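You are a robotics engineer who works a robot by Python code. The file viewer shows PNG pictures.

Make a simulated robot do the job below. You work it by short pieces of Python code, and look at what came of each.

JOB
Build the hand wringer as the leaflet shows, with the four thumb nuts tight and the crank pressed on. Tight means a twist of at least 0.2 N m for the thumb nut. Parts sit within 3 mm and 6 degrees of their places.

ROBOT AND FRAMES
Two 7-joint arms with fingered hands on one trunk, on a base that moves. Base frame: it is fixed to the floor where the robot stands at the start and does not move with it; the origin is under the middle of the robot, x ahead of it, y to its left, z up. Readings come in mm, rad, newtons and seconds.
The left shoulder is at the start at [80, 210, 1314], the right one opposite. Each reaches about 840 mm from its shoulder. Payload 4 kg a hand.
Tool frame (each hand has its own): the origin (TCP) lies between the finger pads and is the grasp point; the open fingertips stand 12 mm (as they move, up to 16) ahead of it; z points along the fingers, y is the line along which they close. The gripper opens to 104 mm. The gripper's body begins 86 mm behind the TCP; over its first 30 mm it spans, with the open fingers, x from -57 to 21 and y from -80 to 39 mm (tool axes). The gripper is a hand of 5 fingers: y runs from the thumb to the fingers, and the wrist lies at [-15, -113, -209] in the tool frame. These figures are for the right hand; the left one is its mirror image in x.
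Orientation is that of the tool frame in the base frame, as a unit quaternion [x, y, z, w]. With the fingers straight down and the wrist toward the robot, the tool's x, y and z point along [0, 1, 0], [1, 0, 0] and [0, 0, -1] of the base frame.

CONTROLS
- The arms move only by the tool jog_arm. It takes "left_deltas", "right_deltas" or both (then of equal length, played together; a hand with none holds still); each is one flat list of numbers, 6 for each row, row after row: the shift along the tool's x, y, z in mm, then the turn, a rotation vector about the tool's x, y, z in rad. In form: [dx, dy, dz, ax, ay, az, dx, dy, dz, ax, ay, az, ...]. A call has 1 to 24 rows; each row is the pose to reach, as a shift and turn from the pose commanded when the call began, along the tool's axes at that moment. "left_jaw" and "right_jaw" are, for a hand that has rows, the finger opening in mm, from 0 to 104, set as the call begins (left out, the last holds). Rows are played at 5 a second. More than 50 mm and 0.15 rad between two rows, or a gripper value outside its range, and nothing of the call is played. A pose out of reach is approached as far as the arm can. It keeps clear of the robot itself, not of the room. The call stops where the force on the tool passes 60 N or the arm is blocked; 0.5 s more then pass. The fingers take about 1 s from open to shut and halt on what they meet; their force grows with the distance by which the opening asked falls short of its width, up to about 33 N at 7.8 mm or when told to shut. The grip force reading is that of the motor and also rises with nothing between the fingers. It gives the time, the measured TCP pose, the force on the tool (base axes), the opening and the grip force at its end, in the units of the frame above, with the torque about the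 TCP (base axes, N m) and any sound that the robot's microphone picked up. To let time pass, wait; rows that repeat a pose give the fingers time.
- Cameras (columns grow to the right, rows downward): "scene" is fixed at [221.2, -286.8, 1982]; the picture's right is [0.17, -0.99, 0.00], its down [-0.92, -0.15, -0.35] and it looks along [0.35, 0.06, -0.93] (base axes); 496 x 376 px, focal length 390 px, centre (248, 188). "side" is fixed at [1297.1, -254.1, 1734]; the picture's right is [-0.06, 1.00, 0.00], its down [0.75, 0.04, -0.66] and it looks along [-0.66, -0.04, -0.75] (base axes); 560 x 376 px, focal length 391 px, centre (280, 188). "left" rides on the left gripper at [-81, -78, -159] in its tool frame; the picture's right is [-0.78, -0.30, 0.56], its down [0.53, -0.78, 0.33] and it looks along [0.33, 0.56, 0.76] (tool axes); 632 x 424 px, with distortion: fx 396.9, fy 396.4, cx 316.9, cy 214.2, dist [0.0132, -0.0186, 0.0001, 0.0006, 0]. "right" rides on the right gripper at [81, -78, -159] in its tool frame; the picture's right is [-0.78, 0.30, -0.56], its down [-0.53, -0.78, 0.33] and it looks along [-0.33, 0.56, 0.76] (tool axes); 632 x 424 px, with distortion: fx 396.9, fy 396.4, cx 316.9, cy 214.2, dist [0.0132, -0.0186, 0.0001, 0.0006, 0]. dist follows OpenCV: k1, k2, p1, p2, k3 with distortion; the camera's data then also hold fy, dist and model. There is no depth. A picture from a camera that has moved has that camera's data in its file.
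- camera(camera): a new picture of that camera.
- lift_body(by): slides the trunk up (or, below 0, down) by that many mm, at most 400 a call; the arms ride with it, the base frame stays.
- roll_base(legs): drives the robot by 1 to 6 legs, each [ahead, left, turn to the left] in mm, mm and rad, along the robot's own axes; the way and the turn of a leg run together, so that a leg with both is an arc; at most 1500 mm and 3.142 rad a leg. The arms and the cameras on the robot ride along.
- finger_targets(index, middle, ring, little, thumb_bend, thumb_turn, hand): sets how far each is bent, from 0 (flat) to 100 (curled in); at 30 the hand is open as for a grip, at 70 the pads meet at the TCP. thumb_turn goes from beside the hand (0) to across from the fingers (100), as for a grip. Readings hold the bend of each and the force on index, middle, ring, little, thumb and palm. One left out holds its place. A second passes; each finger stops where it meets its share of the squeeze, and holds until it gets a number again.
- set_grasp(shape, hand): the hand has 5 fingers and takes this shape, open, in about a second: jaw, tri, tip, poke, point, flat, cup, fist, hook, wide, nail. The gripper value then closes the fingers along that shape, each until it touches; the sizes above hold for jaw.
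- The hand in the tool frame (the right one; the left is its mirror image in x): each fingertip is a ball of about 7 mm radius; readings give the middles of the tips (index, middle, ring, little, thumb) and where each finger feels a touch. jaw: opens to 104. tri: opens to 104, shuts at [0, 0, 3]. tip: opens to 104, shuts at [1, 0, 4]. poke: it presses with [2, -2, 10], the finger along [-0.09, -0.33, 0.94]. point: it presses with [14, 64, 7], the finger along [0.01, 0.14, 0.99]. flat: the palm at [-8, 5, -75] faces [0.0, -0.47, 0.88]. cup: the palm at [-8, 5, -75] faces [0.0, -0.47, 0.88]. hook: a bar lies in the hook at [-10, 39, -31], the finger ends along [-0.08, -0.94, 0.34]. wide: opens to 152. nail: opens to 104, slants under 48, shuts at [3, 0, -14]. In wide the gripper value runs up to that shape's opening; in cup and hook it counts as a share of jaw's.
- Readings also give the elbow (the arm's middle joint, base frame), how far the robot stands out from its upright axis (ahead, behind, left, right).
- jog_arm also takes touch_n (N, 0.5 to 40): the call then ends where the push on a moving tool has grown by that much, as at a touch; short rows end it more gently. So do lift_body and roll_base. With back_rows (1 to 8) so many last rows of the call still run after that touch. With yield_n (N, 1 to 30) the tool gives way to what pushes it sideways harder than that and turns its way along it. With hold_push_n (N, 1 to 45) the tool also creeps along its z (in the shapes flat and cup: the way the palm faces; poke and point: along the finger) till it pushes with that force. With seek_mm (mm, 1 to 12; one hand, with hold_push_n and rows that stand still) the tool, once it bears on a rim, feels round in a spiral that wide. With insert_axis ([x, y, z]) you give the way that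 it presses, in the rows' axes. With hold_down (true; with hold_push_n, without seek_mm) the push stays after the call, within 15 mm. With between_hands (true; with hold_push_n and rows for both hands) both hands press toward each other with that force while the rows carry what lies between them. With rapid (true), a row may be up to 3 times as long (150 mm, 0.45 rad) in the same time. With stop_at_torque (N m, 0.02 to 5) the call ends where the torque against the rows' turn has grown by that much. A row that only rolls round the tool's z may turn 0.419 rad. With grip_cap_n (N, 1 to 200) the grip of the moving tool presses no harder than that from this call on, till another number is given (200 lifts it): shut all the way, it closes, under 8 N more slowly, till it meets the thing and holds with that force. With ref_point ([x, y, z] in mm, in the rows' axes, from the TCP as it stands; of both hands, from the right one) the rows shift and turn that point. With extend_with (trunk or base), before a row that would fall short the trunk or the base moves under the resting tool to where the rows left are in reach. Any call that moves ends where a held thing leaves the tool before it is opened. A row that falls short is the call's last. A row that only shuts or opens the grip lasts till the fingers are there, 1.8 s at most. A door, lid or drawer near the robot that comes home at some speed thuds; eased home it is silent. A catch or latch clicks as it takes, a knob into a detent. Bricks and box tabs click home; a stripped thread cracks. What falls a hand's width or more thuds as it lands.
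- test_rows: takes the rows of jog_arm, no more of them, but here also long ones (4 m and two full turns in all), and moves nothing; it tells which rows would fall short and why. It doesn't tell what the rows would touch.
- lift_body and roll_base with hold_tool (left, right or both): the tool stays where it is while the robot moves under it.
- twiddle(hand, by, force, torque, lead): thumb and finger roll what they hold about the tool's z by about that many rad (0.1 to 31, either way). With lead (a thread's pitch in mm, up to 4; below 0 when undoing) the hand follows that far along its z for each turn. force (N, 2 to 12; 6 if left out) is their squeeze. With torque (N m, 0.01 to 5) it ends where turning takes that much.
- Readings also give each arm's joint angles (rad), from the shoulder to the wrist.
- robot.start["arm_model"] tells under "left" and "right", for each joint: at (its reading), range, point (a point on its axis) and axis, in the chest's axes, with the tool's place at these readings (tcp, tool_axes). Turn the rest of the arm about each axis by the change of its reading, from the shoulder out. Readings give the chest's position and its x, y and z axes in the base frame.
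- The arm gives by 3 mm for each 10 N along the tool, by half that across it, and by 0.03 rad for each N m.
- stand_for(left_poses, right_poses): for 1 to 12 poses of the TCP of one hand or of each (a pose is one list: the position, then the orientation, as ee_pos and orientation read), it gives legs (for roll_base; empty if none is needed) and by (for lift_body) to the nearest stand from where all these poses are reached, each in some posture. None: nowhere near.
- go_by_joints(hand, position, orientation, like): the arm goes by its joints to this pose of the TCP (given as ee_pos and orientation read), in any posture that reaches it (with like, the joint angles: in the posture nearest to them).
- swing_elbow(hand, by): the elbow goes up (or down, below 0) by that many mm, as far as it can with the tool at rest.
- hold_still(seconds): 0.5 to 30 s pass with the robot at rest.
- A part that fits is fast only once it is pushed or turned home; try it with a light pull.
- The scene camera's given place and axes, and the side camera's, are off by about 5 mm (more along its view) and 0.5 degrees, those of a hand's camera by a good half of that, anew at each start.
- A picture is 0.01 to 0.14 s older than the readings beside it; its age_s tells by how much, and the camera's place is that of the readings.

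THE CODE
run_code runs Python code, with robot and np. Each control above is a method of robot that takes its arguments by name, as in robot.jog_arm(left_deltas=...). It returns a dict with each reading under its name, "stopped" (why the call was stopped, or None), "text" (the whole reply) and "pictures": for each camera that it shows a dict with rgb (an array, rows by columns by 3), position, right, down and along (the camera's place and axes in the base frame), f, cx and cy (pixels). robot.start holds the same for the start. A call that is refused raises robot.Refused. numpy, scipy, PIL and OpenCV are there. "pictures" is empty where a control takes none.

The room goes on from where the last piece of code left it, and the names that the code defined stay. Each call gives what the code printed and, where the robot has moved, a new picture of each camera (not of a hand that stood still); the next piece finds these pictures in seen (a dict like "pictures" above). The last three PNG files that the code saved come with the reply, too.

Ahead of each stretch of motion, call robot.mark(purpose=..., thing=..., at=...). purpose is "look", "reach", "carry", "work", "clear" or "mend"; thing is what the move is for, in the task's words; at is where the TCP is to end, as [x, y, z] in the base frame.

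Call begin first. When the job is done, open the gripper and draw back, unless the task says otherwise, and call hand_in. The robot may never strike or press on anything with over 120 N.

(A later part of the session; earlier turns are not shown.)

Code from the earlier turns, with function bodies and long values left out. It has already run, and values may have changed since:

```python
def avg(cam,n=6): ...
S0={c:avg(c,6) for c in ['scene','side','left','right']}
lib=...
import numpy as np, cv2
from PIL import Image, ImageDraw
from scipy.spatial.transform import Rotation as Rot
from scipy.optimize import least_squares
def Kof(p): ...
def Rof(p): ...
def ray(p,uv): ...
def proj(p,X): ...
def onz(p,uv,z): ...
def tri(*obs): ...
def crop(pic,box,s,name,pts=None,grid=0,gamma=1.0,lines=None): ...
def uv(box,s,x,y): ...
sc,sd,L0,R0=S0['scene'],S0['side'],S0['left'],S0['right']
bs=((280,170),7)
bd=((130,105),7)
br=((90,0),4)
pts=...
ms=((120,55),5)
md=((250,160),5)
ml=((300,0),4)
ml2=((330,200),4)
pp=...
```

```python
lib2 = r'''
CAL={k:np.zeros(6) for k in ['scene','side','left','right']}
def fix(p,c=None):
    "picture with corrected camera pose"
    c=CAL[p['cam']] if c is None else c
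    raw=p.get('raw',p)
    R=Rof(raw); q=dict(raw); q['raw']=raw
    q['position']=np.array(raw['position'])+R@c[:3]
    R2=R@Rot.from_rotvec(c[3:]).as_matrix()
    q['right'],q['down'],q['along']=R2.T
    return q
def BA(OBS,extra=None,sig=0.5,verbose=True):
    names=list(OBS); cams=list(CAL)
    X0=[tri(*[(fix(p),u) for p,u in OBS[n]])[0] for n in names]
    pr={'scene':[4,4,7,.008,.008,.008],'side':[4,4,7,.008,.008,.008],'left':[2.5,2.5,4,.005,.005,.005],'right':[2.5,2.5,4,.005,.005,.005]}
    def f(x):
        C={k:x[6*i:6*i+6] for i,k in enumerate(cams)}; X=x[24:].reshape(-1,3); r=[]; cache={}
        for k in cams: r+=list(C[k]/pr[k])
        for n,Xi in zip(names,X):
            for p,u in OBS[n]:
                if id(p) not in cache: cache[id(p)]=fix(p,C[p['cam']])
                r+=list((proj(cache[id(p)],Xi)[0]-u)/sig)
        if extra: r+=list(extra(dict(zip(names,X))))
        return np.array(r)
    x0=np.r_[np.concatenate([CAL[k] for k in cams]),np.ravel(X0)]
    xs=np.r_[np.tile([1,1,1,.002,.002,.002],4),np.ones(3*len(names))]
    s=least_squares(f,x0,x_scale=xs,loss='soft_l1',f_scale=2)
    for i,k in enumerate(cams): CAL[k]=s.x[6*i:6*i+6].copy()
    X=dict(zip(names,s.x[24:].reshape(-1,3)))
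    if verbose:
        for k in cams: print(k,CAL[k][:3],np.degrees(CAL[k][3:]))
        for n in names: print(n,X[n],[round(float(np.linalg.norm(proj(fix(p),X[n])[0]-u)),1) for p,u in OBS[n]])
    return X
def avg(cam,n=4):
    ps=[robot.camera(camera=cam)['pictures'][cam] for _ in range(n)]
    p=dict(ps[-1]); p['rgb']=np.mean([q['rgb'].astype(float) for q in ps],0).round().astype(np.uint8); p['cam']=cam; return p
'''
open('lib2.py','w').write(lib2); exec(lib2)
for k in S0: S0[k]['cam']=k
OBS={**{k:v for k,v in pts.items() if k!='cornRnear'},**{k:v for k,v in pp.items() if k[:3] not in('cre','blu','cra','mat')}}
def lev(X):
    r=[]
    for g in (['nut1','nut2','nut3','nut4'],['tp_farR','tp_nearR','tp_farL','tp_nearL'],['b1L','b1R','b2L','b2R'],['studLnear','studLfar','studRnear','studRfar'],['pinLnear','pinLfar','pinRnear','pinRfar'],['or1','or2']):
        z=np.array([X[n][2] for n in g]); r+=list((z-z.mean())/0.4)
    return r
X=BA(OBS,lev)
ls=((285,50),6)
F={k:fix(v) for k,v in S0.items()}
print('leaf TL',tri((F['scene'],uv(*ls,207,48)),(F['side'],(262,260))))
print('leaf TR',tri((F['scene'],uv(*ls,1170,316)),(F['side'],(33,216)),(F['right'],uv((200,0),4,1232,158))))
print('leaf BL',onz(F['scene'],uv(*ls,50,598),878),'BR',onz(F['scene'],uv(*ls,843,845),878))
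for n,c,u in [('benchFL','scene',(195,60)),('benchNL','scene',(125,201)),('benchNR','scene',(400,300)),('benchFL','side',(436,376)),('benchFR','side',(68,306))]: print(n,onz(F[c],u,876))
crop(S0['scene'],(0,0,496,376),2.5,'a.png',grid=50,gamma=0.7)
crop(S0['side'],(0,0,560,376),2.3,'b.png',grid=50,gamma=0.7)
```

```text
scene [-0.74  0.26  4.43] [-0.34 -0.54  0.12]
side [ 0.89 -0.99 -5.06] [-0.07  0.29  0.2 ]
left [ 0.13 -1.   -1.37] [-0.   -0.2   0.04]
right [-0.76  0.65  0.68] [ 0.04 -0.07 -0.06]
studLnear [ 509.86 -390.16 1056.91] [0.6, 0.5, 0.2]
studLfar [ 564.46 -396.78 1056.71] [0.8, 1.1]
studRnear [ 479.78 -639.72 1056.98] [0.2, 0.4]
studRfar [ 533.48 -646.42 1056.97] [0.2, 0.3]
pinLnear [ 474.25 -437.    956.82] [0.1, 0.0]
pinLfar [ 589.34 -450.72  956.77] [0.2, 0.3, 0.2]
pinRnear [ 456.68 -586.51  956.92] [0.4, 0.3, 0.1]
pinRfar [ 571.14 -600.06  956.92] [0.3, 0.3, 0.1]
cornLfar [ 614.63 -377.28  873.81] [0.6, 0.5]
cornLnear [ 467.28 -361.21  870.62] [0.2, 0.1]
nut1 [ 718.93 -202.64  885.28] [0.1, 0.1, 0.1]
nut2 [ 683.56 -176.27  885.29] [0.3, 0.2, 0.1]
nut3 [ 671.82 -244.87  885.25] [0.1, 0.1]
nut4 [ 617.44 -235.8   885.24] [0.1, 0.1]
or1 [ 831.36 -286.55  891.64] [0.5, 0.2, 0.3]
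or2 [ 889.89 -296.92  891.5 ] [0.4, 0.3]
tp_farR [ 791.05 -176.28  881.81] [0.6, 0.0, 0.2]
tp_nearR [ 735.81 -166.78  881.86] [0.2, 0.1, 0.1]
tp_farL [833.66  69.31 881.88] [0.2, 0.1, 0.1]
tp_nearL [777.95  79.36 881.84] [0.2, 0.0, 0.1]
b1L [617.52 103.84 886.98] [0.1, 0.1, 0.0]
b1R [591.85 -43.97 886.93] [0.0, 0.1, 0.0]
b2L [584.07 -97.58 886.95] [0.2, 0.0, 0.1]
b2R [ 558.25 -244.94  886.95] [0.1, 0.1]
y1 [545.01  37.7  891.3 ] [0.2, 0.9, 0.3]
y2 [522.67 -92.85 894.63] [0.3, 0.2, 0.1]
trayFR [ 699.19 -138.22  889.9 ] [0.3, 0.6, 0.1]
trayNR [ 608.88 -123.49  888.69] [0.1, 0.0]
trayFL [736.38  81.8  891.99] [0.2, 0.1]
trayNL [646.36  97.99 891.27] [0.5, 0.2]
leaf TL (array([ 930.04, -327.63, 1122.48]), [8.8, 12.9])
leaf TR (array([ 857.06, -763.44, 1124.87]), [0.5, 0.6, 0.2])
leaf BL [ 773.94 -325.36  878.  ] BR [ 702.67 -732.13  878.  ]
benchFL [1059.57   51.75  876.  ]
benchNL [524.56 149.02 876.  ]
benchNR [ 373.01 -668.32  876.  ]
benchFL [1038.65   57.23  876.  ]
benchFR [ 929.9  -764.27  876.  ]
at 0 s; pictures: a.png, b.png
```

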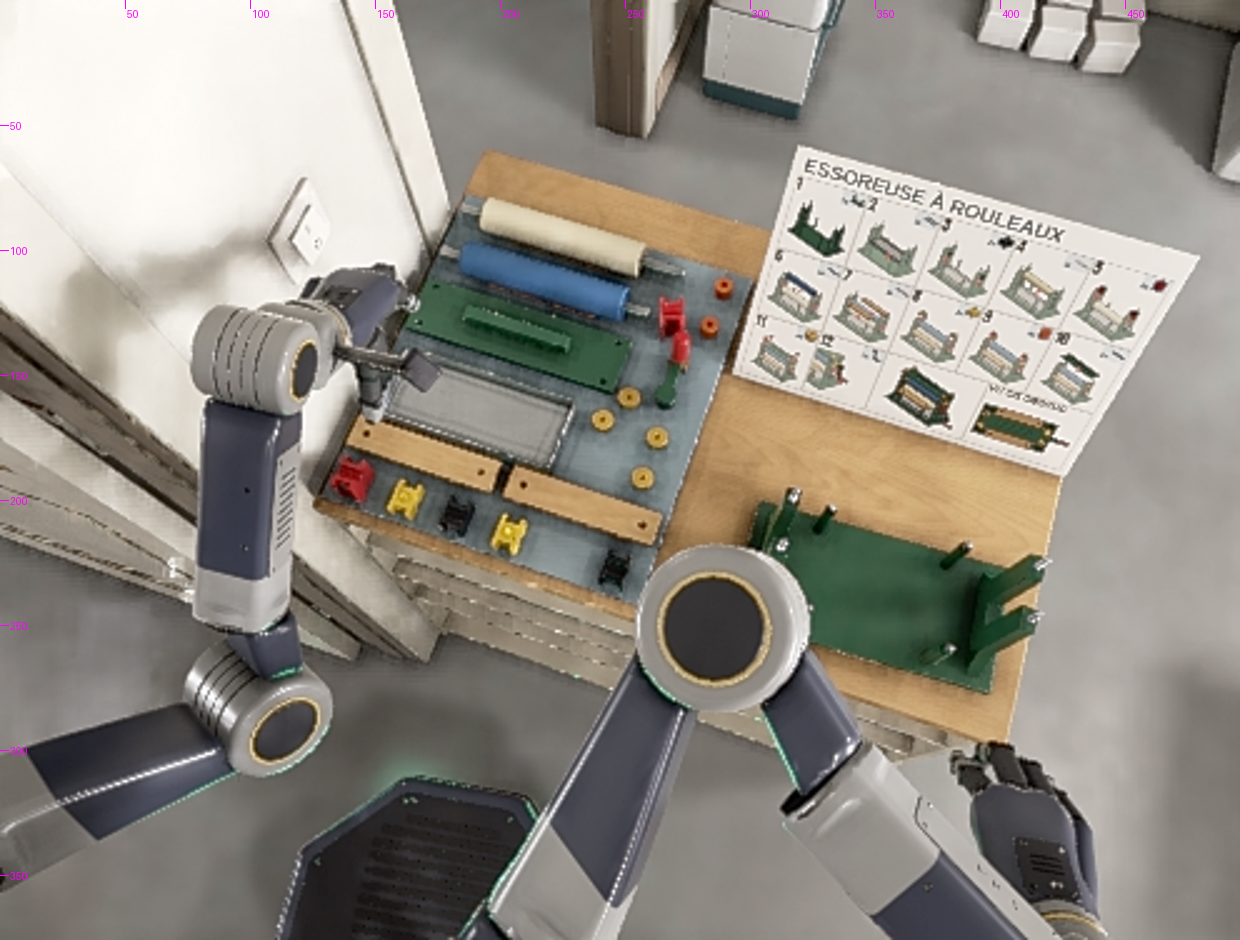

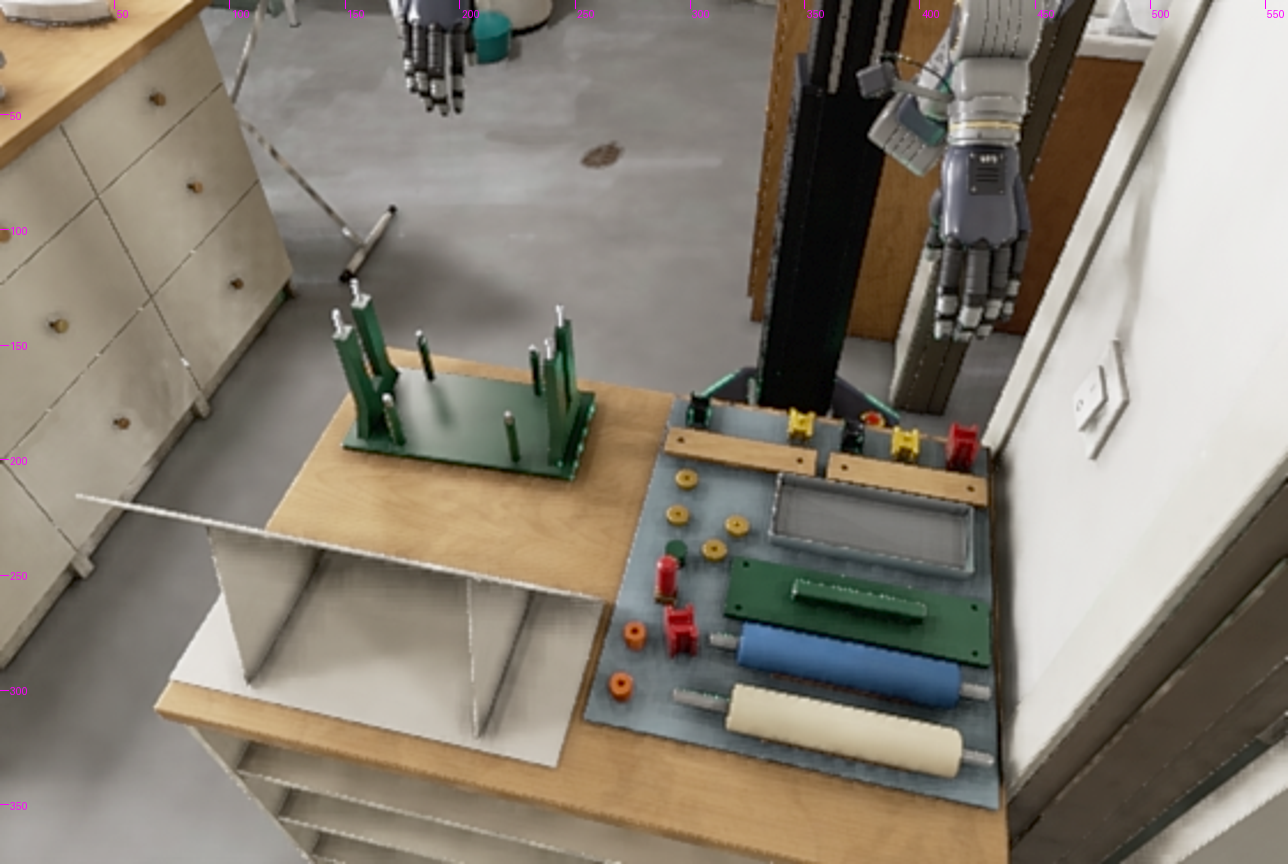

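```python
crop(S0['scene'],(60,40,220,280),4.5,'a.png',grid=20,gamma=0.8)
crop(S0['side'],(380,90,540,330),4.5,'b.png',grid=20,gamma=0.8)
crop(S0['left'],(0,0,632,424),2,'c.png',grid=50,gamma=0.9)
```

```text
at 0 s; pictures: a.png, b.png, c.png
```

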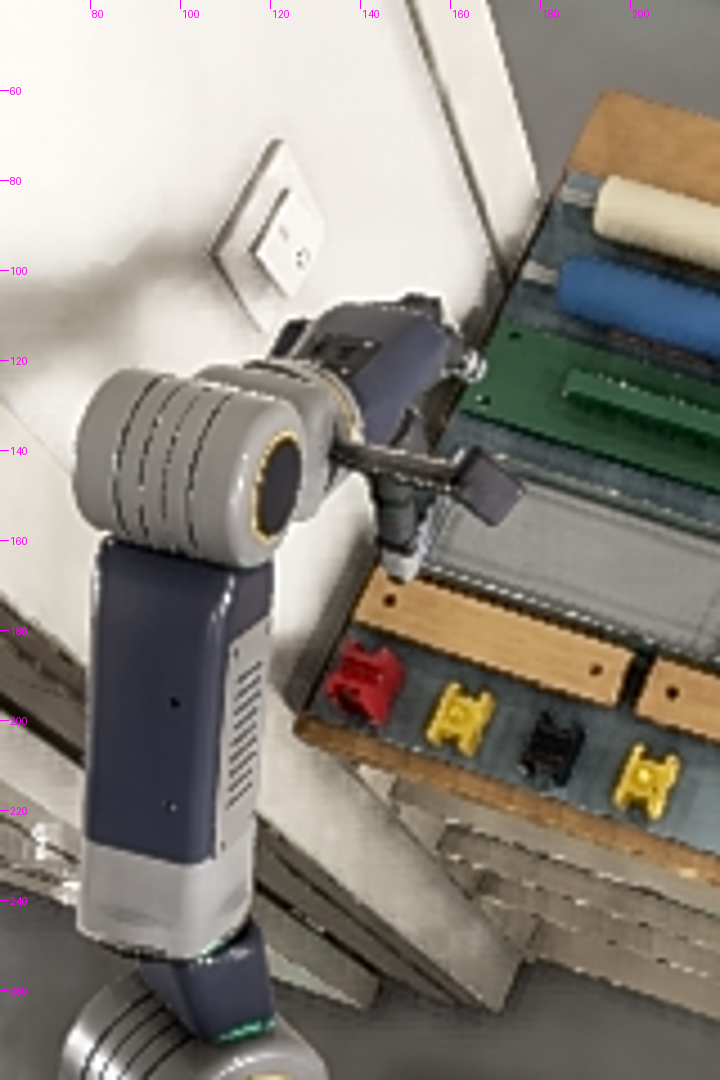

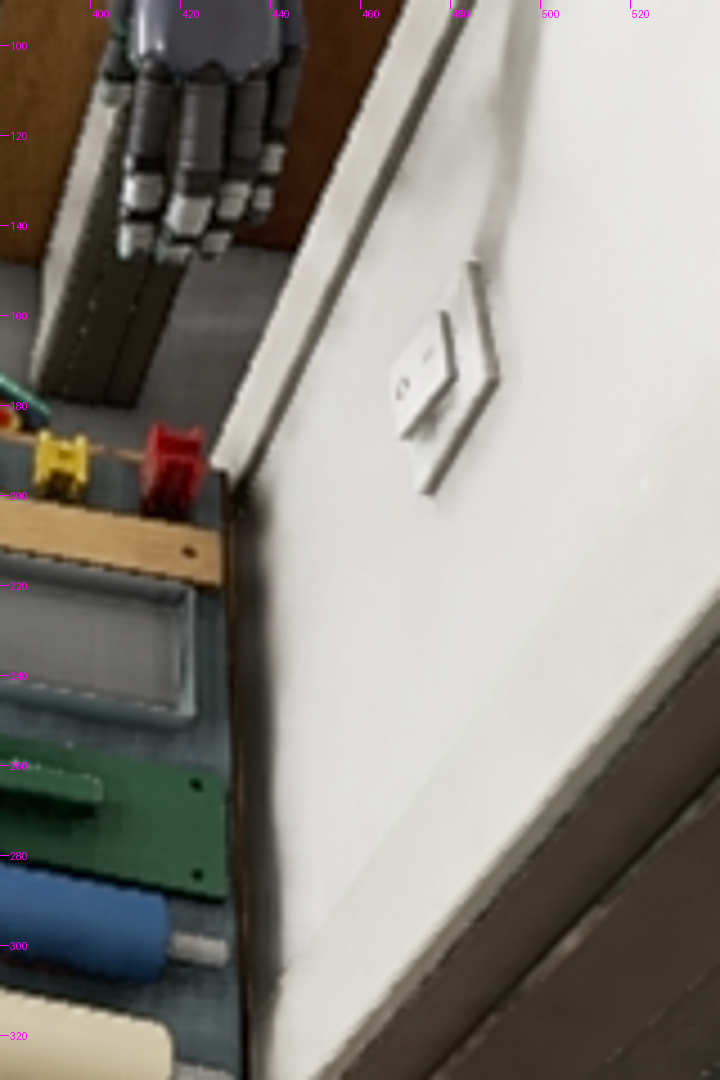

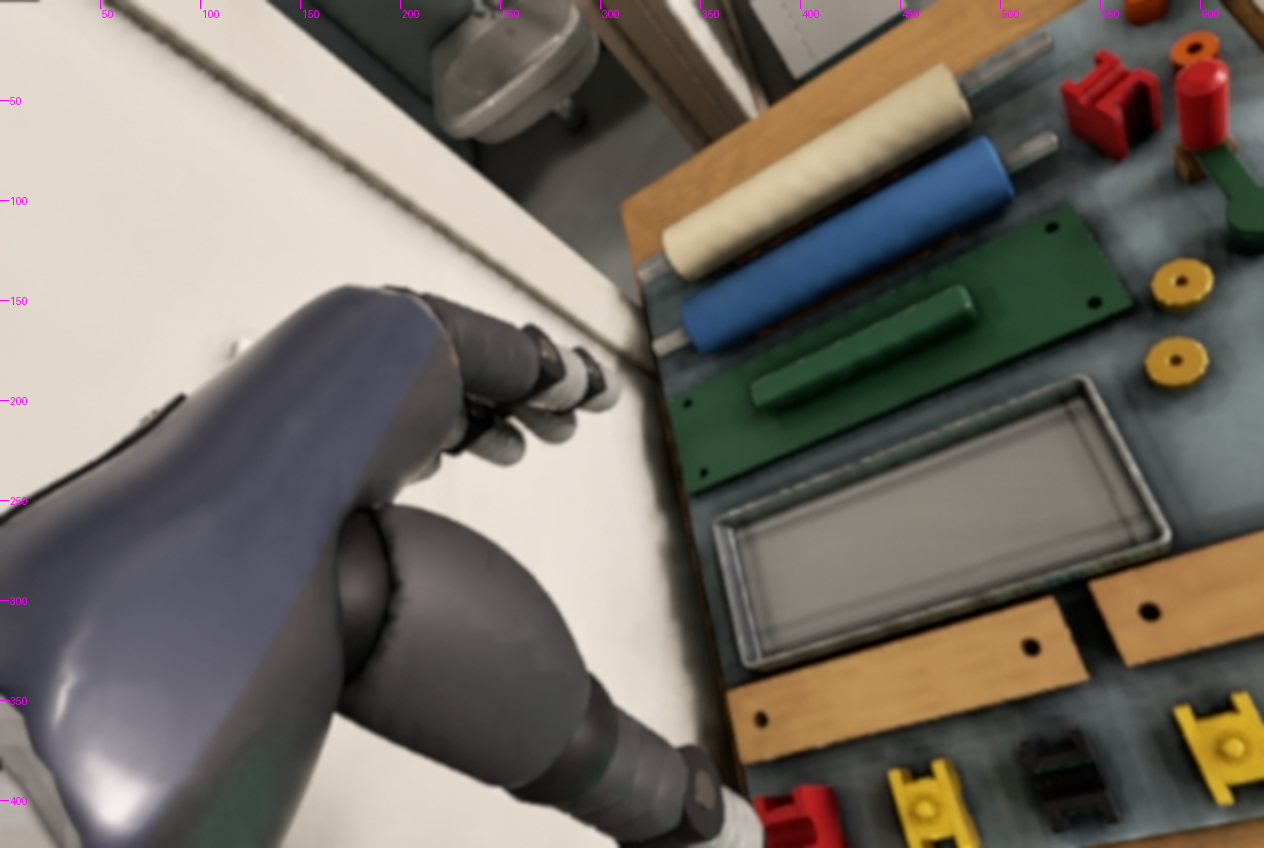

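```python
a=((60,40),4.5); b=((380,90),4.5)
Fs,Fd,Fl,Fr=F['scene'],F['side'],F['left'],F['right']
print('switch top near',tri((Fs,uv(*a,215,254)),(Fd,uv(*b,470,260))))
print('switch top far',tri((Fs,uv(*a,280,140)),(Fd,uv(*b,492,378))))
print('switch bot far',tri((Fs,uv(*a,328,222)),(Fd,uv(*b,424,492))))
print('doorframe foot',onz(Fs,uv(*a,498,1012),0),onz(Fs,uv(*a,522,962),0),onz(Fs,uv(*a,372,1008),0))
print('frame edge side', [onz(Fd,uv(*b,210,465),z) for z in (876,850,800)], onz(Fd,uv(*b,408,0),1200))
print('other post foot',onz(Fd,uv(*b,35,400),0),onz(Fd,uv(*b,135,407),0))
print('bench foot',onz(Fs,(177,254),0),onz(Fs,(240,275),0))
print('leaf TL',onz(Fs,uv(*ls,207,48),1125),'BL',onz(Fs,uv(*ls,50,598),873))
print('robot base corners',[onz(Fs,u,250) for u in [(162,311),(210,319),(120,340)]])
for n,o in {'red1':[(Fs,(141.3,190.5)),(Fd,(418.5,188.5))],'red2':[(Fs,(269,125)),(Fd,(296,270.5)),(Fl,(553,42))],'black1':[(Fs,(183,206)),(Fd,(371,187))],'black2':[(Fs,(246,227)),(Fd,(304,176))],
  'hub':[(Fs,uv(*ms,731,517)),(Fd,uv(*md,220,398))],'crankTop':[(Fs,uv(*ms,763,402)),(Fd,uv(*md,200,424)),(Fl,uv(*ml,1207,150))]}.items(): print(n,*tri(*o))
for k in ['creamRtip','creamLtip','blueRtip','blueLtip','matFR','matFL','matNR']: print(k,*tri(*[(fix(p),u) for p,u in pp[k]]))
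lib3=r'''
def Rdown(yaw=0.,pitch=0.,roll=0.):
    "fingers down; yaw about base z (deg); pitch about tool x, roll about tool y"
    R0=np.array([[0,1,0],[1,0,0],[0,0,-1.]]).T
    return Rot.from_euler('z',yaw,degrees=True).as_matrix()@R0@Rot.from_euler('y',roll,degrees=True).as_matrix()@Rot.from_euler('x',pitch,degrees=True).as_matrix()
def quat(R): return [float(x) for x in Rot.from_matrix(R).as_quat()]
def pose(p,R): return [float(x) for x in p]+quat(R)
AM=robot.start['arm_model']
def fk(h,q):
    m=AM[h]; R=np.eye(3); t=np.zeros(3); P=[]
    for i in range(7):
        p=np.array(m['point'][i]); P.append(R@p+t)
        Ri=Rot.from_rotvec(np.array(m['axis'][i])/np.linalg.norm(m['axis'][i])*(q[i]-m['at'][i])).as_matrix()
        t=R@(p-Ri@p)+t; R=R@Ri
    return R@np.array(m['tcp'])+t, R@np.array(m['tool_axes']).T, np.array(P)
def ik(h,p,R,chest,hd,q0,w=0.01):
    Rc=Rot.from_euler('z',hd).as_matrix(); pl=Rc.T@(np.array(p)-chest); Rl=Rc.T@R
    rg=np.array(AM[h]['range']); q0=np.clip(q0,rg[:,0]+.03,rg[:,1]-.03)
    def f(q):
        a,b,_=fk(h,q); return np.r_[(a-pl)/100,Rot.from_matrix(b@Rl.T).as_rotvec()*2,w*(q-q0)]
    s=least_squares(f,q0,bounds=(rg[:,0]+.02,rg[:,1]-.02))
    a,b,P=fk(h,s.x)
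    return s.x,np.linalg.norm(s.fun[:6])*100,P@Rc.T+chest
'''
open('lib3.py','w').write(lib3); exec(lib3)
poses=[pose([920,-75,895],Rdown(-10,-15)),pose([860,-285,885],Rdown(-10)),pose([555,100,900],Rdown(80)),pose([506,-643,960],Rdown(83)),pose([506,-643,1100],Rdown(83)),pose([506,-643,1100],Rdown(-7)),pose([522,-518,890],Rdown(-7)),pose([825,-235,900],Rdown(80))]
print(Rdown(0,-15)[:,2],Rdown(0,15)[:,2])
print(robot.stand_for(right_poses=poses))
```

```text
switch top near (array([ 683.83,  136.42, 1191.67]), [0.2, 0.2])
switch top far (array([ 759.28,  123.24, 1191.78]), [0.1, 0.1])
switch bot far (array([ 760.42,  120.48, 1116.29]), [0.7, 0.9])
doorframe foot [473.26 172.34   0.  ] [532.72 158.71   0.  ] [454.13 313.46   0.  ]
frame edge side [array([535.81, 135.28, 876.  ]), array([512.78, 146.99, 850.  ]), array([468.5, 169.5, 800. ])] [ 491.19  156.26 1200.  ]
other post foot [-344.18  316.75    0.  ] [-338.52  449.19   -0.  ]
bench foot [532.46 153.4    0.  ] [ 481.75 -182.14    0.  ]
leaf TL [ 929.61 -350.82 1125.  ] BL [ 776.44 -325.54  873.  ]
robot base corners [array([245.96, 104.96, 250.  ]), array([ 248.38, -102.46,  250.  ]), array([105.28, 249.01, 250.  ])]
red1 [553.26  97.15 914.39] [0.5, 0.5]
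red2 [ 829.64 -238.31  912.11] [0.3, 0.2, 1.3]
black1 [533.47 -28.75 891.06] [0.2, 0.2]
black2 [ 501.09 -222.49  892.18] [0.1, 0.1]
hub [ 725.79 -246.21  888.29] [0.2, 0.2]
crankTop [ 778.2  -255.69  942.96] [0.1, 0.1, 0.2]
creamRtip [ 900.46 -244.41  890.44] [0.7, 0.6, 1.0]
creamLtip [951.    59.14 895.75] [0.1, 0.5, 0.5]
blueRtip [ 835.99 -208.06  890.23] [0.6, 0.5, 0.8]
blueLtip [882.31  72.14 894.22] [0.4, 0.4, 0.6]
matFR [ 921.1  -333.54  866.65] [0.4, 0.6]
matFL [988.02  66.54 868.31] [0.0, 0.1]
matNR [ 469.34 -254.68  870.06] [0.7, 0.7]
[ 0.26  0.   -0.97] [-0.26  0.   -0.97]
{'stopped': None, 'text': 'legs: [[150.0, -300.0, 0.0], [0.0, 0.0, 1.047]]\nby: 0.0', 'legs': [[150.0, -300.0, 0.0], [0.0, 0.0, 1.047]], 'by': 0.0, 'pictures': {}}
at 0 s; pictures: scene, side
```

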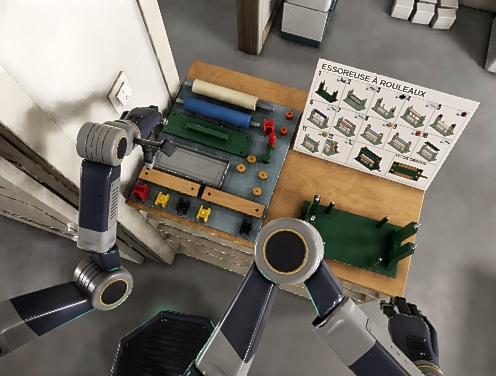

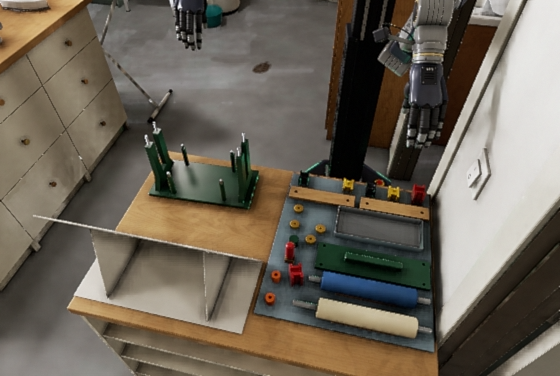

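```python
PS={'cream':([925,-75,893],Rdown(-10,0)),'creamUp':([925,-75,1100],Rdown(-10,0)),'or2':([890,-297,885],Rdown(20)),'red1':([553,97,900],Rdown(80)),'red2':([830,-238,900],Rdown(80)),'blk2':([501,-222,885],Rdown(80)),
'Rlow':([506,-643,985],Rdown(83)),'Rhigh':([506,-643,1120],Rdown(83)),'Llow':([537,-393,985],Rdown(83)),'Lhigh':([537,-393,1120],Rdown(83)),'mid':([522,-518,890],Rdown(-7)),'midhigh':([522,-518,1120],Rdown(-7)),'nearb':([465,-511,955],Rdown(-7)),'nutR':([480,-640,1060],Rdown(20)),'nutL':([510,-390,1060],Rdown(20))}
rg=np.array(AM['right']['range'])
import time
t0=time.time()
for (bx,by,hd,dz) in [(150,-200,20,-60),(150,-250,30,-60),(150,-250,30,0),(150,-300,45,-40),(160,-200,30,-60),(130,-300,40,-100),(160,-150,10,-80)]:
    out=[]
    for n,(p,R) in PS.items():
        q,e,Pj=ik('right',p,R,np.array([bx,by,1312.6+dz]),np.radians(hd),np.array([0.0,1.2,0.6,1.4,0.3,1.0,0.3]),w=0.02)
        m=np.min(np.minimum(q-rg[:,0],rg[:,1]-q))
        out.append(f"{n}:{e:.0f}/{m:.2f}/{np.linalg.norm(Pj[5]-Pj[1]):.0f}")
    print((bx,by,hd,dz),' '.join(out))
print(time.time()-t0)
```

```text
(150, -200, 20, -60) cream:13/0.02/599 creamUp:1/0.02/599 or2:0/0.41/521 red1:0/0.24/458 red2:0/0.39/551 blk2:0/0.09/260 Rlow:0/0.07/447 Rhigh:0/0.02/450 Llow:0/0.27/287 Lhigh:0/0.02/291 mid:0/0.39/243 midhigh:0/0.02/203 nearb:0/0.16/178 nutR:0/0.19/335 nutL:0/0.02/138
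(150, -250, 30, -60) cream:5/0.02/599 creamUp:0/0.23/589 or2:0/0.84/496 red1:0/0.27/461 red2:0/0.38/526 blk2:0/0.06/243 Rlow:0/0.08/415 Rhigh:0/0.02/417 Llow:0/0.27/254 Lhigh:0/0.02/258 mid:0/0.30/218 midhigh:0/0.02/172 nearb:0/0.02/153 nutR:0/0.02/307 nutL:22/0.02/138
(150, -250, 30, 0) cream:19/0.02/599 creamUp:0/0.28/587 or2:0/0.89/519 red1:0/0.18/483 red2:0/0.33/546 blk2:0/0.02/286 Rlow:0/0.18/427 Rhigh:0/0.02/411 Llow:0/0.37/274 Lhigh:0/0.14/247 mid:0/0.31/264 midhigh:0/0.02/155 nearb:0/0.02/194 nutR:0/0.04/310 nutL:19/0.02/138
(150, -300, 45, -40) cream:0/0.27/587 creamUp:0/0.46/563 or2:0/0.84/474 red1:0/0.27/455 red2:0/0.37/503 blk2:0/0.02/237 Rlow:0/0.11/404 Rhigh:0/0.02/400 Llow:0/0.26/233 Lhigh:0/0.06/226 mid:0/0.07/222 midhigh:0/0.02/149 nearb:0/0.02/161 nutR:0/0.02/301 nutL:40/0.02/138
(160, -200, 30, -60) cream:0/0.46/572 creamUp:0/0.56/555 or2:0/0.79/485 red1:0/0.26/416 red2:0/0.39/515 blk2:0/0.05/230 Rlow:0/0.05/455 Rhigh:0/0.02/458 Llow:0/0.22/272 Lhigh:0/0.02/276 mid:0/0.22/247 midhigh:0/0.02/208 nearb:0/0.02/193 nutR:0/0.02/355 nutL:6/0.02/138
(130, -300, 40, -100) cream:5/0.02/599 creamUp:3/0.02/599 or2:0/0.74/485 red1:0/0.38/465 red2:0/0.43/517 blk2:0/0.21/223 Rlow:0/0.02/394 Rhigh:21/0.02/398 Llow:0/0.21/237 Lhigh:15/0.02/258 mid:0/0.16/179 midhigh:19/0.02/175 nearb:15/0.02/138 nutR:0/0.02/294 nutL:19/0.02/138
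(160, -150, 10, -80) cream:14/0.02/599 creamUp:6/0.02/599 or2:0/0.45/535 red1:0/0.24/444 red2:0/0.42/567 blk2:0/0.18/264 Rlow:0/0.03/480 Rhigh:0/0.02/487 Llow:0/0.23/316 Lhigh:0/0.02/328 mid:0/0.18/261 midhigh:0/0.02/243 nearb:0/0.23/200 nutR:0/0.20/369 nutL:0/0.09/174
12.023479700088501
at 0 s; pictures: none, as the robot has not moved
```

```python
lib4=r'''
def rodr(a,t):
    K=np.array([[0,-a[2],a[1]],[a[2],0,-a[0]],[-a[1],a[0],0]]); return np.eye(3)+np.sin(t)*K+(1-np.cos(t))*K@K
MM={h:dict(P=np.array(m['point']),A=np.array([np.array(a)/np.linalg.norm(a) for a in m['axis']]),at=np.array(m['at']),tcp=np.array(m['tcp']),T=np.array(m['tool_axes']).T,rg=np.array(m['range'])) for h,m in AM.items()}
def fk2(h,q):
    m=MM[h]; R=np.eye(3); t=np.zeros(3); P=np.zeros((7,3)); A=np.zeros((7,3))
    for i in range(7):
        p=m['P'][i]; P[i]=R@p+t; A[i]=R@m['A'][i]; Ri=rodr(m['A'][i],q[i]-m['at'][i]); t=R@(p-Ri@p)+t; R=R@Ri
    return R@m['tcp']+t,R@m['T'],P,A
def ik2(h,p,R,chest,hd,q0,n=40):
    Rc=rodr([0,0,1],hd); pl=Rc.T@(np.array(p)-chest); Rl=Rc.T@R; rg=MM[h]['rg']; q=np.array(q0,float); mid=rg.mean(1); hf=(rg[:,1]-rg[:,0])/2
    for it in range(n):
        a,b,P,A=fk2(h,q); e=np.r_[(pl-a)/300,cv2.Rodrigues(Rl@b.T)[0].ravel()]
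        J=np.r_[np.cross(A,a-P).T/300,A.T]; Ji=J.T@np.linalg.inv(J@J.T+2e-3*np.eye(6))
        u=(q-mid)/hf; g=-0.5*u**7*(it<n-6)
        d=Ji@e+(np.eye(7)-Ji@J)@g; d*=min(1,0.5/max(np.abs(d).max(),1e-9)); q=np.clip(q+d,rg[:,0],rg[:,1])
    a,b,P,A=fk2(h,q); e=np.r_[(pl-a),300*cv2.Rodrigues(Rl@b.T)[0].ravel()]
    return q,np.linalg.norm(e),P@Rc.T+chest,np.min(np.minimum(q-rg[:,0],rg[:,1]-q))
'''
open('lib4.py','w').write(lib4); exec(lib4)
PS['tray']=([718,-35,885],Rdown(-10)); PS['top']=([785,-49,890],Rdown(-10)); PS['Rlow2']=([506,-643,985],Rdown(-97)); PS['Rhigh2']=([506,-643,1120],Rdown(-97)); PS['nutL']=([510,-390,1060],Rdown(30))
q0=np.array([0.0,1.2,0.6,1.4,0.3,1.0,0.3])
for (bx,by,hd,dz) in [(120,-100,20,-50),(150,-130,15,-50),(150,-150,20,-50),(100,-220,10,-50),(100,-220,10,0),(120,-200,0,-30),(60,-250,20,-30),(150,-180,0,-50)]:
    out=[]
    for n,(p,R) in PS.items():
        q,e,Pj,m=ik2('right',p,R,np.array([bx,by,1312.6+dz]),np.radians(hd),q0)
        out.append(f"{n}:"+(f"{m:.2f}" if e<3 else f"X{e:.0f}"))
    print((bx,by,hd,dz),' '.join(out))
print(fk2('right',[0,0,0,0,0,0,0])[:3])
```

```text
(120, -100, 20, -50) cream:X56 creamUp:0.31 or2:0.60 red1:0.50 red2:0.24 blk2:0.30 Rlow:0.10 Rhigh:X25 Llow:0.28 Lhigh:0.06 mid:0.28 midhigh:0.00 nearb:0.34 nutR:0.26 nutL:0.23 tray:0.38 top:0.31 Rlow2:0.80 Rhigh2:0.63
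(150, -130, 15, -50) cream:X68 creamUp:0.28 or2:0.67 red1:0.52 red2:0.48 blk2:0.26 Rlow:0.16 Rhigh:X4 Llow:0.30 Lhigh:0.06 mid:0.15 midhigh:0.01 nearb:0.36 nutR:0.25 nutL:0.23 tray:0.47 top:0.40 Rlow2:0.69 Rhigh2:0.05
(150, -150, 20, -50) cream:0.08 creamUp:0.41 or2:0.65 red1:0.51 red2:0.58 blk2:0.23 Rlow:0.17 Rhigh:0.00 Llow:0.30 Lhigh:0.06 mid:0.18 midhigh:X29 nearb:0.32 nutR:0.24 nutL:0.20 tray:0.48 top:0.41 Rlow2:0.62 Rhigh2:0.00
(100, -220, 10, -50) cream:X194 creamUp:X352 or2:X56 red1:0.67 red2:X272 blk2:0.39 Rlow:0.22 Rhigh:0.04 Llow:0.33 Lhigh:0.12 mid:0.52 midhigh:0.22 nearb:0.23 nutR:0.27 nutL:0.28 tray:0.45 top:X59 Rlow2:0.32 Rhigh2:0.29
(100, -220, 10, 0) cream:X524 creamUp:X373 or2:X239 red1:0.61 red2:X107 blk2:0.32 Rlow:0.27 Rhigh:0.12 Llow:0.37 Lhigh:0.21 mid:0.64 midhigh:0.16 nearb:0.33 nutR:0.37 nutL:0.30 tray:0.23 top:X53 Rlow2:0.30 Rhigh2:0.31
(120, -200, 0, -30) cream:X205 creamUp:X401 or2:X233 red1:0.64 red2:X286 blk2:0.38 Rlow:0.23 Rhigh:0.07 Llow:0.35 Lhigh:0.16 mid:0.61 midhigh:0.27 nearb:0.31 nutR:0.32 nutL:0.34 tray:0.27 top:X155 Rlow2:0.39 Rhigh2:0.32
(60, -250, 20, -30) cream:X273 creamUp:X339 or2:X223 red1:0.60 red2:X75 blk2:0.38 Rlow:0.24 Rhigh:0.08 Llow:0.35 Lhigh:0.16 mid:0.57 midhigh:0.10 nearb:0.27 nutR:0.32 nutL:0.31 tray:0.23 top:X246 Rlow2:0.38 Rhigh2:0.32
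(150, -180, 0, -50) cream:X428 creamUp:X371 or2:0.25 red1:0.54 red2:X101 blk2:0.36 Rlow:0.21 Rhigh:0.03 Llow:0.32 Lhigh:0.10 mid:0.52 midhigh:0.27 nearb:X361 nutR:0.27 nutL:0.26 tray:0.68 top:0.30 Rlow2:0.22 Rhigh2:0.24
(array([  43.63, -194.32, -834.86]), array([[ 0. ,  0.8, -0.6],
       [ 1. , -0. , -0. ],
       [-0. , -0.6, -0.8]]), array([[  76.4 , -207.7 ,   70.6 ],
       [  76.64, -207.88,    0.6 ],
       [  76.92, -207.98,  -89.42],
       [  57.49, -208.29, -299.4 ],
       [  77.74, -208.49, -395.31],
       [  78.32, -208.87, -599.37],
       [  78.55, -209.02, -669.37]]))
at 0 s; pictures: none, as the robot has not moved
```

```python
lib5=r'''
ST=dict(robot.start)
CMD={}
def upd(r):
    ST.update({k:v for k,v in r.items() if k not in('pictures',)}); return r
def cur(h='right'): return np.array(ST[h+'_ee_pos'],float),Rot.from_quat(ST[h+'_orientation']).as_matrix()
# camera mount in tool frame, from the start
MOUNT={}
for h in ('left','right'):
    p=np.array(robot.start[h+'_ee_pos']);R=Rot.from_quat(robot.start[h+'_orientation']).as_matrix(); c=robot.start['pictures'][h]
    MOUNT[h]=(R.T@(c['position']-p),R.T@Rof(c))
def vcam(p,R,h='right'):
    q=dict(S0[h]); q.pop('raw',None); q['position']=p+R@MOUNT[h][0]; q['right'],q['down'],q['along']=(R@MOUNT[h][1]).T; return fix(q)
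def show(r,h='right'):
    p,R=cur(h)
    print('t',r.get('clock'),'stop',r.get('stopped'),'| p',p,'ypr',ypr(R),'F',r.get(h+'_ft_force'),'T',r.get(h+'_wrist_torque'),'w',r.get(h+'_grip_width'),'gf',r.get(h+'_gripper_force'),'ff',r.get(h+'_finger forces'))
    for l in r['text'].split('\n'):
        if not (l.startswith('left_') or l.startswith('right_') or l.startswith(('clock','trunk travel','robot x','stands out','chest'))): print('   >',l)
def ypr(R):
    R0=np.array([[0,1,0],[1,0,0],[0,0,-1.]]).T
    a=Rot.from_matrix(R@R0.T).as_euler('ZXY',degrees=True); return np.array([a[0],a[2],a[1]]).round(1)
'''
open('lib5.py','w').write(lib5); exec(lib5)
LEAF=np.array([[776,-325,873],[704,-735,873],[857,-763,1125],[930,-351,1125]],float)
print(MOUNT['right'])
ims=[]
for p,R in [([600,-660,1170],Rdown(5,-10)),([620,-680,1150],Rdown(10,-5)),([640,-640,1140],Rdown(-10,-5)),([600,-620,1150],Rdown(-15,-10)),([620,-600,1130],Rdown(-20,0)),([640,-680,1130],Rdown(0,5))]:
    c=vcam(np.array(p,float),R)
    ims.append(np.array(crop(c,(0,0,632,424),0.7,None,lines=[LEAF[[0,1,2,3,0]]],pts=np.array([X[k] for k in X if k[:3] in('stu','pin')]))))
Image.fromarray(np.vstack([np.hstack(ims[:3]),np.hstack(ims[3:])])).save('a.png')
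for tp in [(250,250,800),(300,230,900),(330,180,950)]:
    q,e,Pj,m=ik2('left',tp,Rdown(0,-20),np.array([0,0,1312.6]),0,ST['left_joint angles']); print(tp,q,e,m,Pj[3],Pj[5])
```

```text
(array([  81.02,  -78.82, -158.37]), array([[-0.78, -0.53, -0.34],
       [ 0.3 , -0.78,  0.55],
       [-0.56,  0.33,  0.76]]))
(250, 250, 800) [ 0.08 -0.86  0.2   1.73 -1.11  0.29  1.11] 4.4487012026191134e-13 0.2921172718059035 [-161.98  188.92 1131.11] [ 71.75 264.99 957.89]
(300, 230, 900) [-0.38 -0.93  0.21  2.11 -0.47 -0.26  0.73] 2.5579538487363607e-13 0.21894356147416816 [-159.16  301.81 1148.94] [ 121.74  245.02 1057.88]
(330, 180, 950) [-0.64 -0.8   0.16  2.26 -0.61 -0.68  0.9 ] 5.518497755175417e-13 0.3022060592128133 [-108.19  345.93 1116.73] [ 151.75  195.01 1107.89]
at 0 s; pictures: a.png
```

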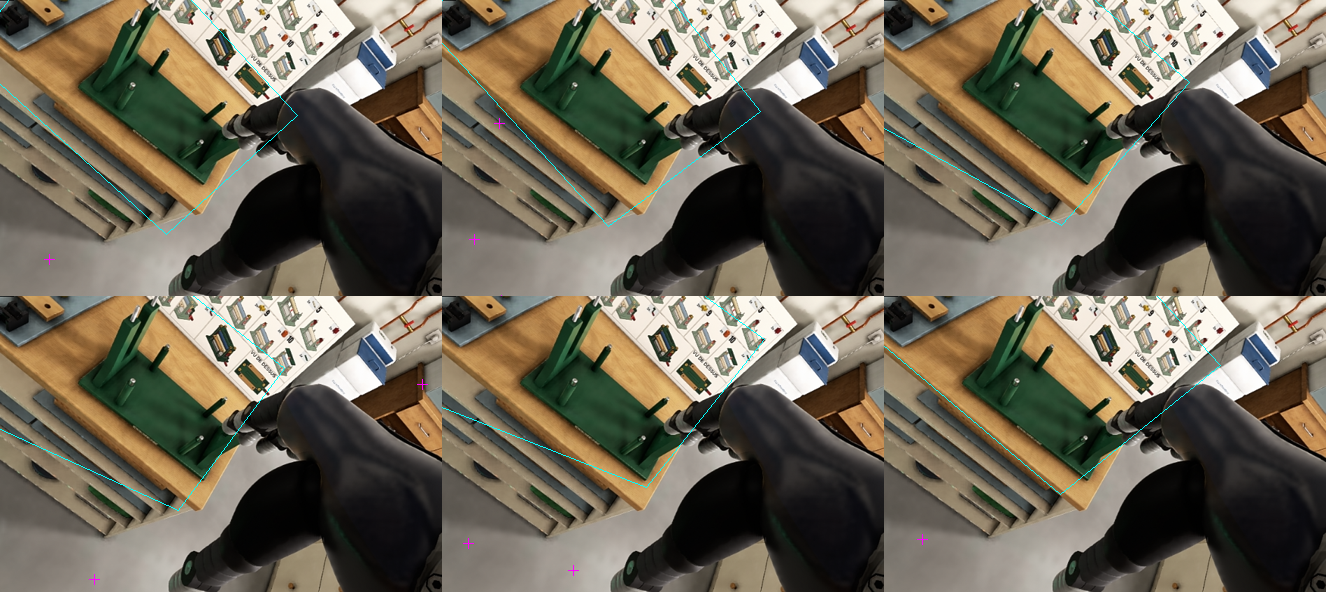

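```python
lib6=r'''
def dense(wps,blend):
    "polyline of (p,R) with rounded corners"
    def mix(a,b,t): return (a[0]+(b[0]-a[0])*t, a[1]@Rot.from_rotvec(Rot.from_matrix(a[1].T@b[1]).as_rotvec()*t).as_matrix())
    def dist(a,b): return max(np.linalg.norm(a[0]-b[0]),300*Rot.from_matrix(a[1].T@b[1]).magnitude())
    W=[(np.array(w[0],float),w[1]) for w in wps]; out=[W[0]]; last=W[0]
    for i in range(1,len(W)):
        if i<len(W)-1:
            bl=wps[i][2] if len(wps[i])>2 else blend
            d0=max(dist(W[i-1],W[i]),1e-6); d1=max(dist(W[i],W[i+1]),1e-6)
            a=mix(W[i],W[i-1],min(.5,bl/d0)); b=mix(W[i],W[i+1],min(.5,bl/d1))
        else: a=b=W[i]
        n=int(dist(last,a)/4)+1; out+=[mix(last,a,(k+1)/n) for k in range(n)]
        if i<len(W)-1:
            for k in range(1,13): t=k/12; out.append(mix(mix(a,W[i],t),mix(W[i],b,t),t))
        last=b
    s=np.r_[0,np.cumsum([dist(out[i],out[i+1]) for i in range(len(out)-1)])]
    return out,s,mix
def plan(h,wps,v=42,acc=14,blend=40,vend=None,start=None):
    st=start or cur(h)
    out,s,mix=dense([st]+list(wps),blend); Ltot=s[-1]
    ae=acc if vend is None else vend
    n=1
    while True:
        stp=np.array([min(v,acc*(k+1),ae*(n-k)) for k in range(n)],float)
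        if stp.sum()>=Ltot-1e-6: break
        n+=1
    ss=np.cumsum(stp)*Ltot/stp.sum(); P=[]
    for x in ss:
        i=min(max(np.searchsorted(s,x),1),len(s)-1); P.append(mix(out[i-1],out[i],np.clip((x-s[i-1])/max(s[i]-s[i-1],1e-9),0,1)))
    return P
def rows(P,st):
    r=[]
    for p,R in P: r+=list(st[1].T@(p-st[0]))+list(Rot.from_matrix(st[1].T@R).as_rotvec())
    return [round(float(x),4) for x in r]
def test(h,wps,**k):
    P=plan(h,wps,**k); idx=np.unique(np.linspace(0,len(P)-1,min(24,len(P))).round().astype(int))
    t=robot.test_rows(**{h+'_deltas':rows([P[i] for i in idx],cur(h))})['text']; print(len(P),'rows:',t); return t
def go(wps,h='right',jaw=None,v=42,acc=14,blend=40,vend=None,hold=0,quiet=False,**kw):
    P=plan(h,wps,v,acc,blend,vend); P+=[P[-1]]*hold; st=cur(h)
    nc=(len(P)+23)//24; per=(len(P)+nc-1)//nc
    for c in range(nc):
        ch=P[c*per:(c+1)*per]; a={h+'_deltas':rows(ch,st)}
        if jaw is not None and c==0: a[h+'_jaw']=jaw
        r=upd(robot.jog_arm(**a,**kw)); st=ch[-1]
        if r['stopped']: break
    if not quiet: show(r,h); print('   err',cur(h)[0]-P[-1][0],'rows',len(P))
    return r
def mark(purpose,thing,at): robot.mark(purpose=purpose,thing=thing,at=[float(x) for x in at])
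'''
open('lib6.py','w').write(lib6); exec(lib6)
wl=[([400,70,1120],Rdown(0,-5)),([260,230,880],Rdown(0,-10))]
t=test('left',wl,blend=80)
```

```text
15 rows: every row is in reach
left fingertips at the last pose, as now bent (base frame): [[317.0, 224.0, 887.0], [318.0, 241.0, 886.0], [318.0, 258.0, 890.0], [312.0, 273.0, 908.0], [202.0, 230.0, 867.0]]
at 0 s; pictures: scene, side
```

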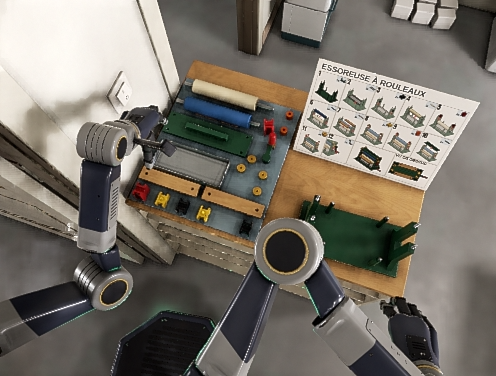

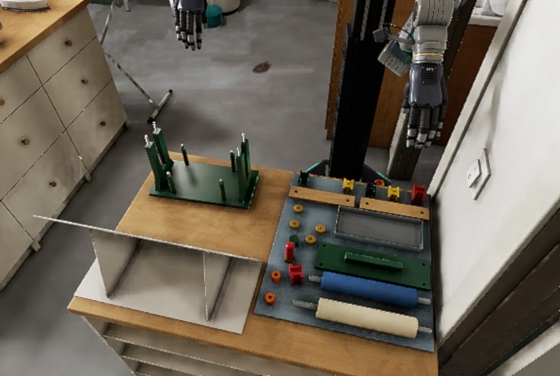

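```python
wl=[([370,50,1120],Rdown(0,-5)),([260,230,880],Rdown(0,-10))]
mark('clear','left hand off the parts',[260,230,880])
r=go(wl,'left',blend=80)
print(r['text'])
```

```text
t 4.1 stop None | p [261.  229.9 880. ] ypr [-0.1 -9.9 -0.2] F [-0.8, 0.3, -1.3] T [0.02, 0.02, 0.0] w 103.7 gf 0.2 ff [0.0, 0.0, 0.1, 0.0, 0.0, 0.1]
   > left joints allow a turn about the tool's z of: [0.349, -3.142]
   err [ 1.  -0.1  0. ] rows 15
clock: 4.1
left_ee_pos: [261.0, 229.9, 880.0]
left_orientation: [0.705, 0.704, 0.06, 0.062]
left_ft_force: [-0.8, 0.3, -1.3]
left_wrist_torque: [0.02, 0.02, 0.0]
left_grip_width: 103.7
left_gripper_force: 0.2
left_shape: jaw
left_bend: [30.0, 30.0, 30.0, 30.0, 30.0, 97.0]
left_finger forces: [0.0, 0.0, 0.1, 0.0, 0.0, 0.1]
left_fingertips: [[-5.3, 57.6, 3.1], [11.5, 60.0, 4.4], [27.4, 60.3, 1.0], [42.5, 56.8, -19.0], [0.5, -59.0, 1.6]]
left_joint angles: [-0.738, -1.066, 0.213, 2.147, -0.653, -0.517, 1.18]
left_elbow: [-123.8, 390.3, 1185.5]
right_ee_pos: [258.2, -534.4, 1197.3]
right_orientation: [0.707, 0.707, 0.0, -0.001]
right_ft_force: [-0.1, 0.4, -1.6]
right_wrist_torque: [0.01, -0.01, -0.01]
right_grip_width: 103.7
right_gripper_force: 0.0
right_shape: jaw
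right_bend: [30.0, 30.0, 30.0, 30.0, 30.0, 97.0]
right_finger forces: [0.1, 0.1, 0.0, 0.1, 0.0, 0.0]
right_fingertips: [[6.1, 58.3, 3.3], [-11.3, 58.8, 4.1], [-28.1, 59.1, -0.1], [-43.4, 56.7, -19.3], [0.0, -58.8, 2.0]]
right_joint angles: [0.476, 1.92, 1.518, 1.735, 1.756, 1.937, 1.023]
right_elbow: [342.0, -323.1, 1413.0]
left joints allow a turn about the tool's z of: [0.349, -3.142]
trunk travel left (down, up): [-689.0, 151.0]
robot x, y, heading: [3.2, 2.0, -0.003]
stands out: [415.0, 270.0, 463.0, 598.0]
chest position: [1.8, -1.2, 1313.6]
chest axes: [[1.0, 0.0, -0.001], [0.0, 1.0, 0.0005], [0.001, -0.0005, 1.0]]
at 4 s; pictures: scene, left, side
```

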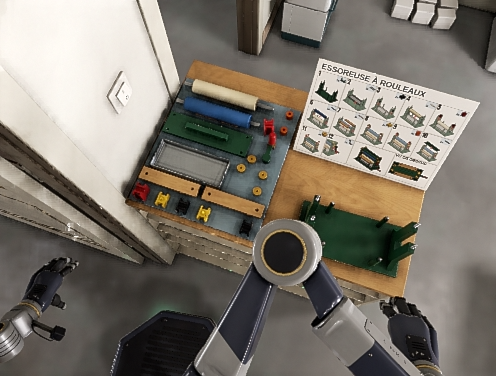

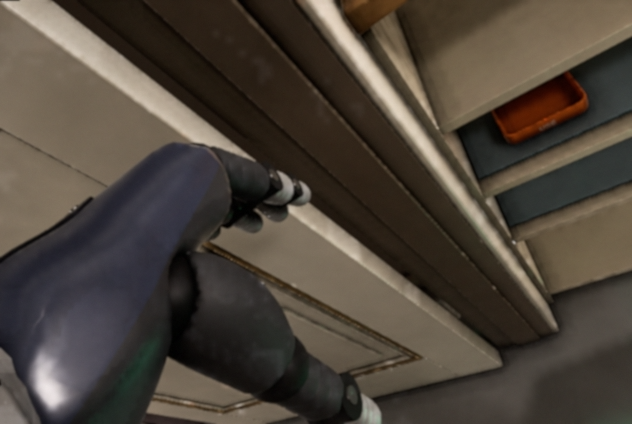

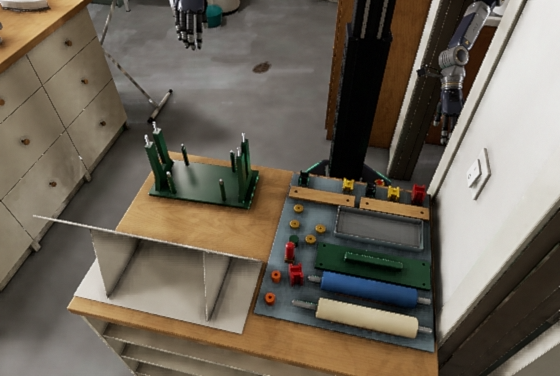

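```python
S1={c:avg(c,4) for c in ['scene','side']}
mark('reach','drip tray (stand at the bench)',[575,-566,1197])
r=upd(robot.roll_base(legs=[[119,-176,0.349]])); show(r); print(r['robot x, y, heading'],r['chest position'])
R1=avg('right',4)
crop(R1,(0,0,632,424),2.2,'a.png',pts=None)
```

```text
t 6.2 stop None | p [ 574.9 -565.2 1195.2] ypr [20.1  0.2  0.1] F [-1.4, -0.7, -0.8] T [0.02, 0.0, -0.02] w 103.7 gf 0.1 ff [0.0, 0.0, 0.1, 0.0, 0.0, 0.0]
[145.3, -148.5, 0.352] [149.2, -152.0, 1312.9]
at 6 s; pictures: scene, right, left, side, a.png
```

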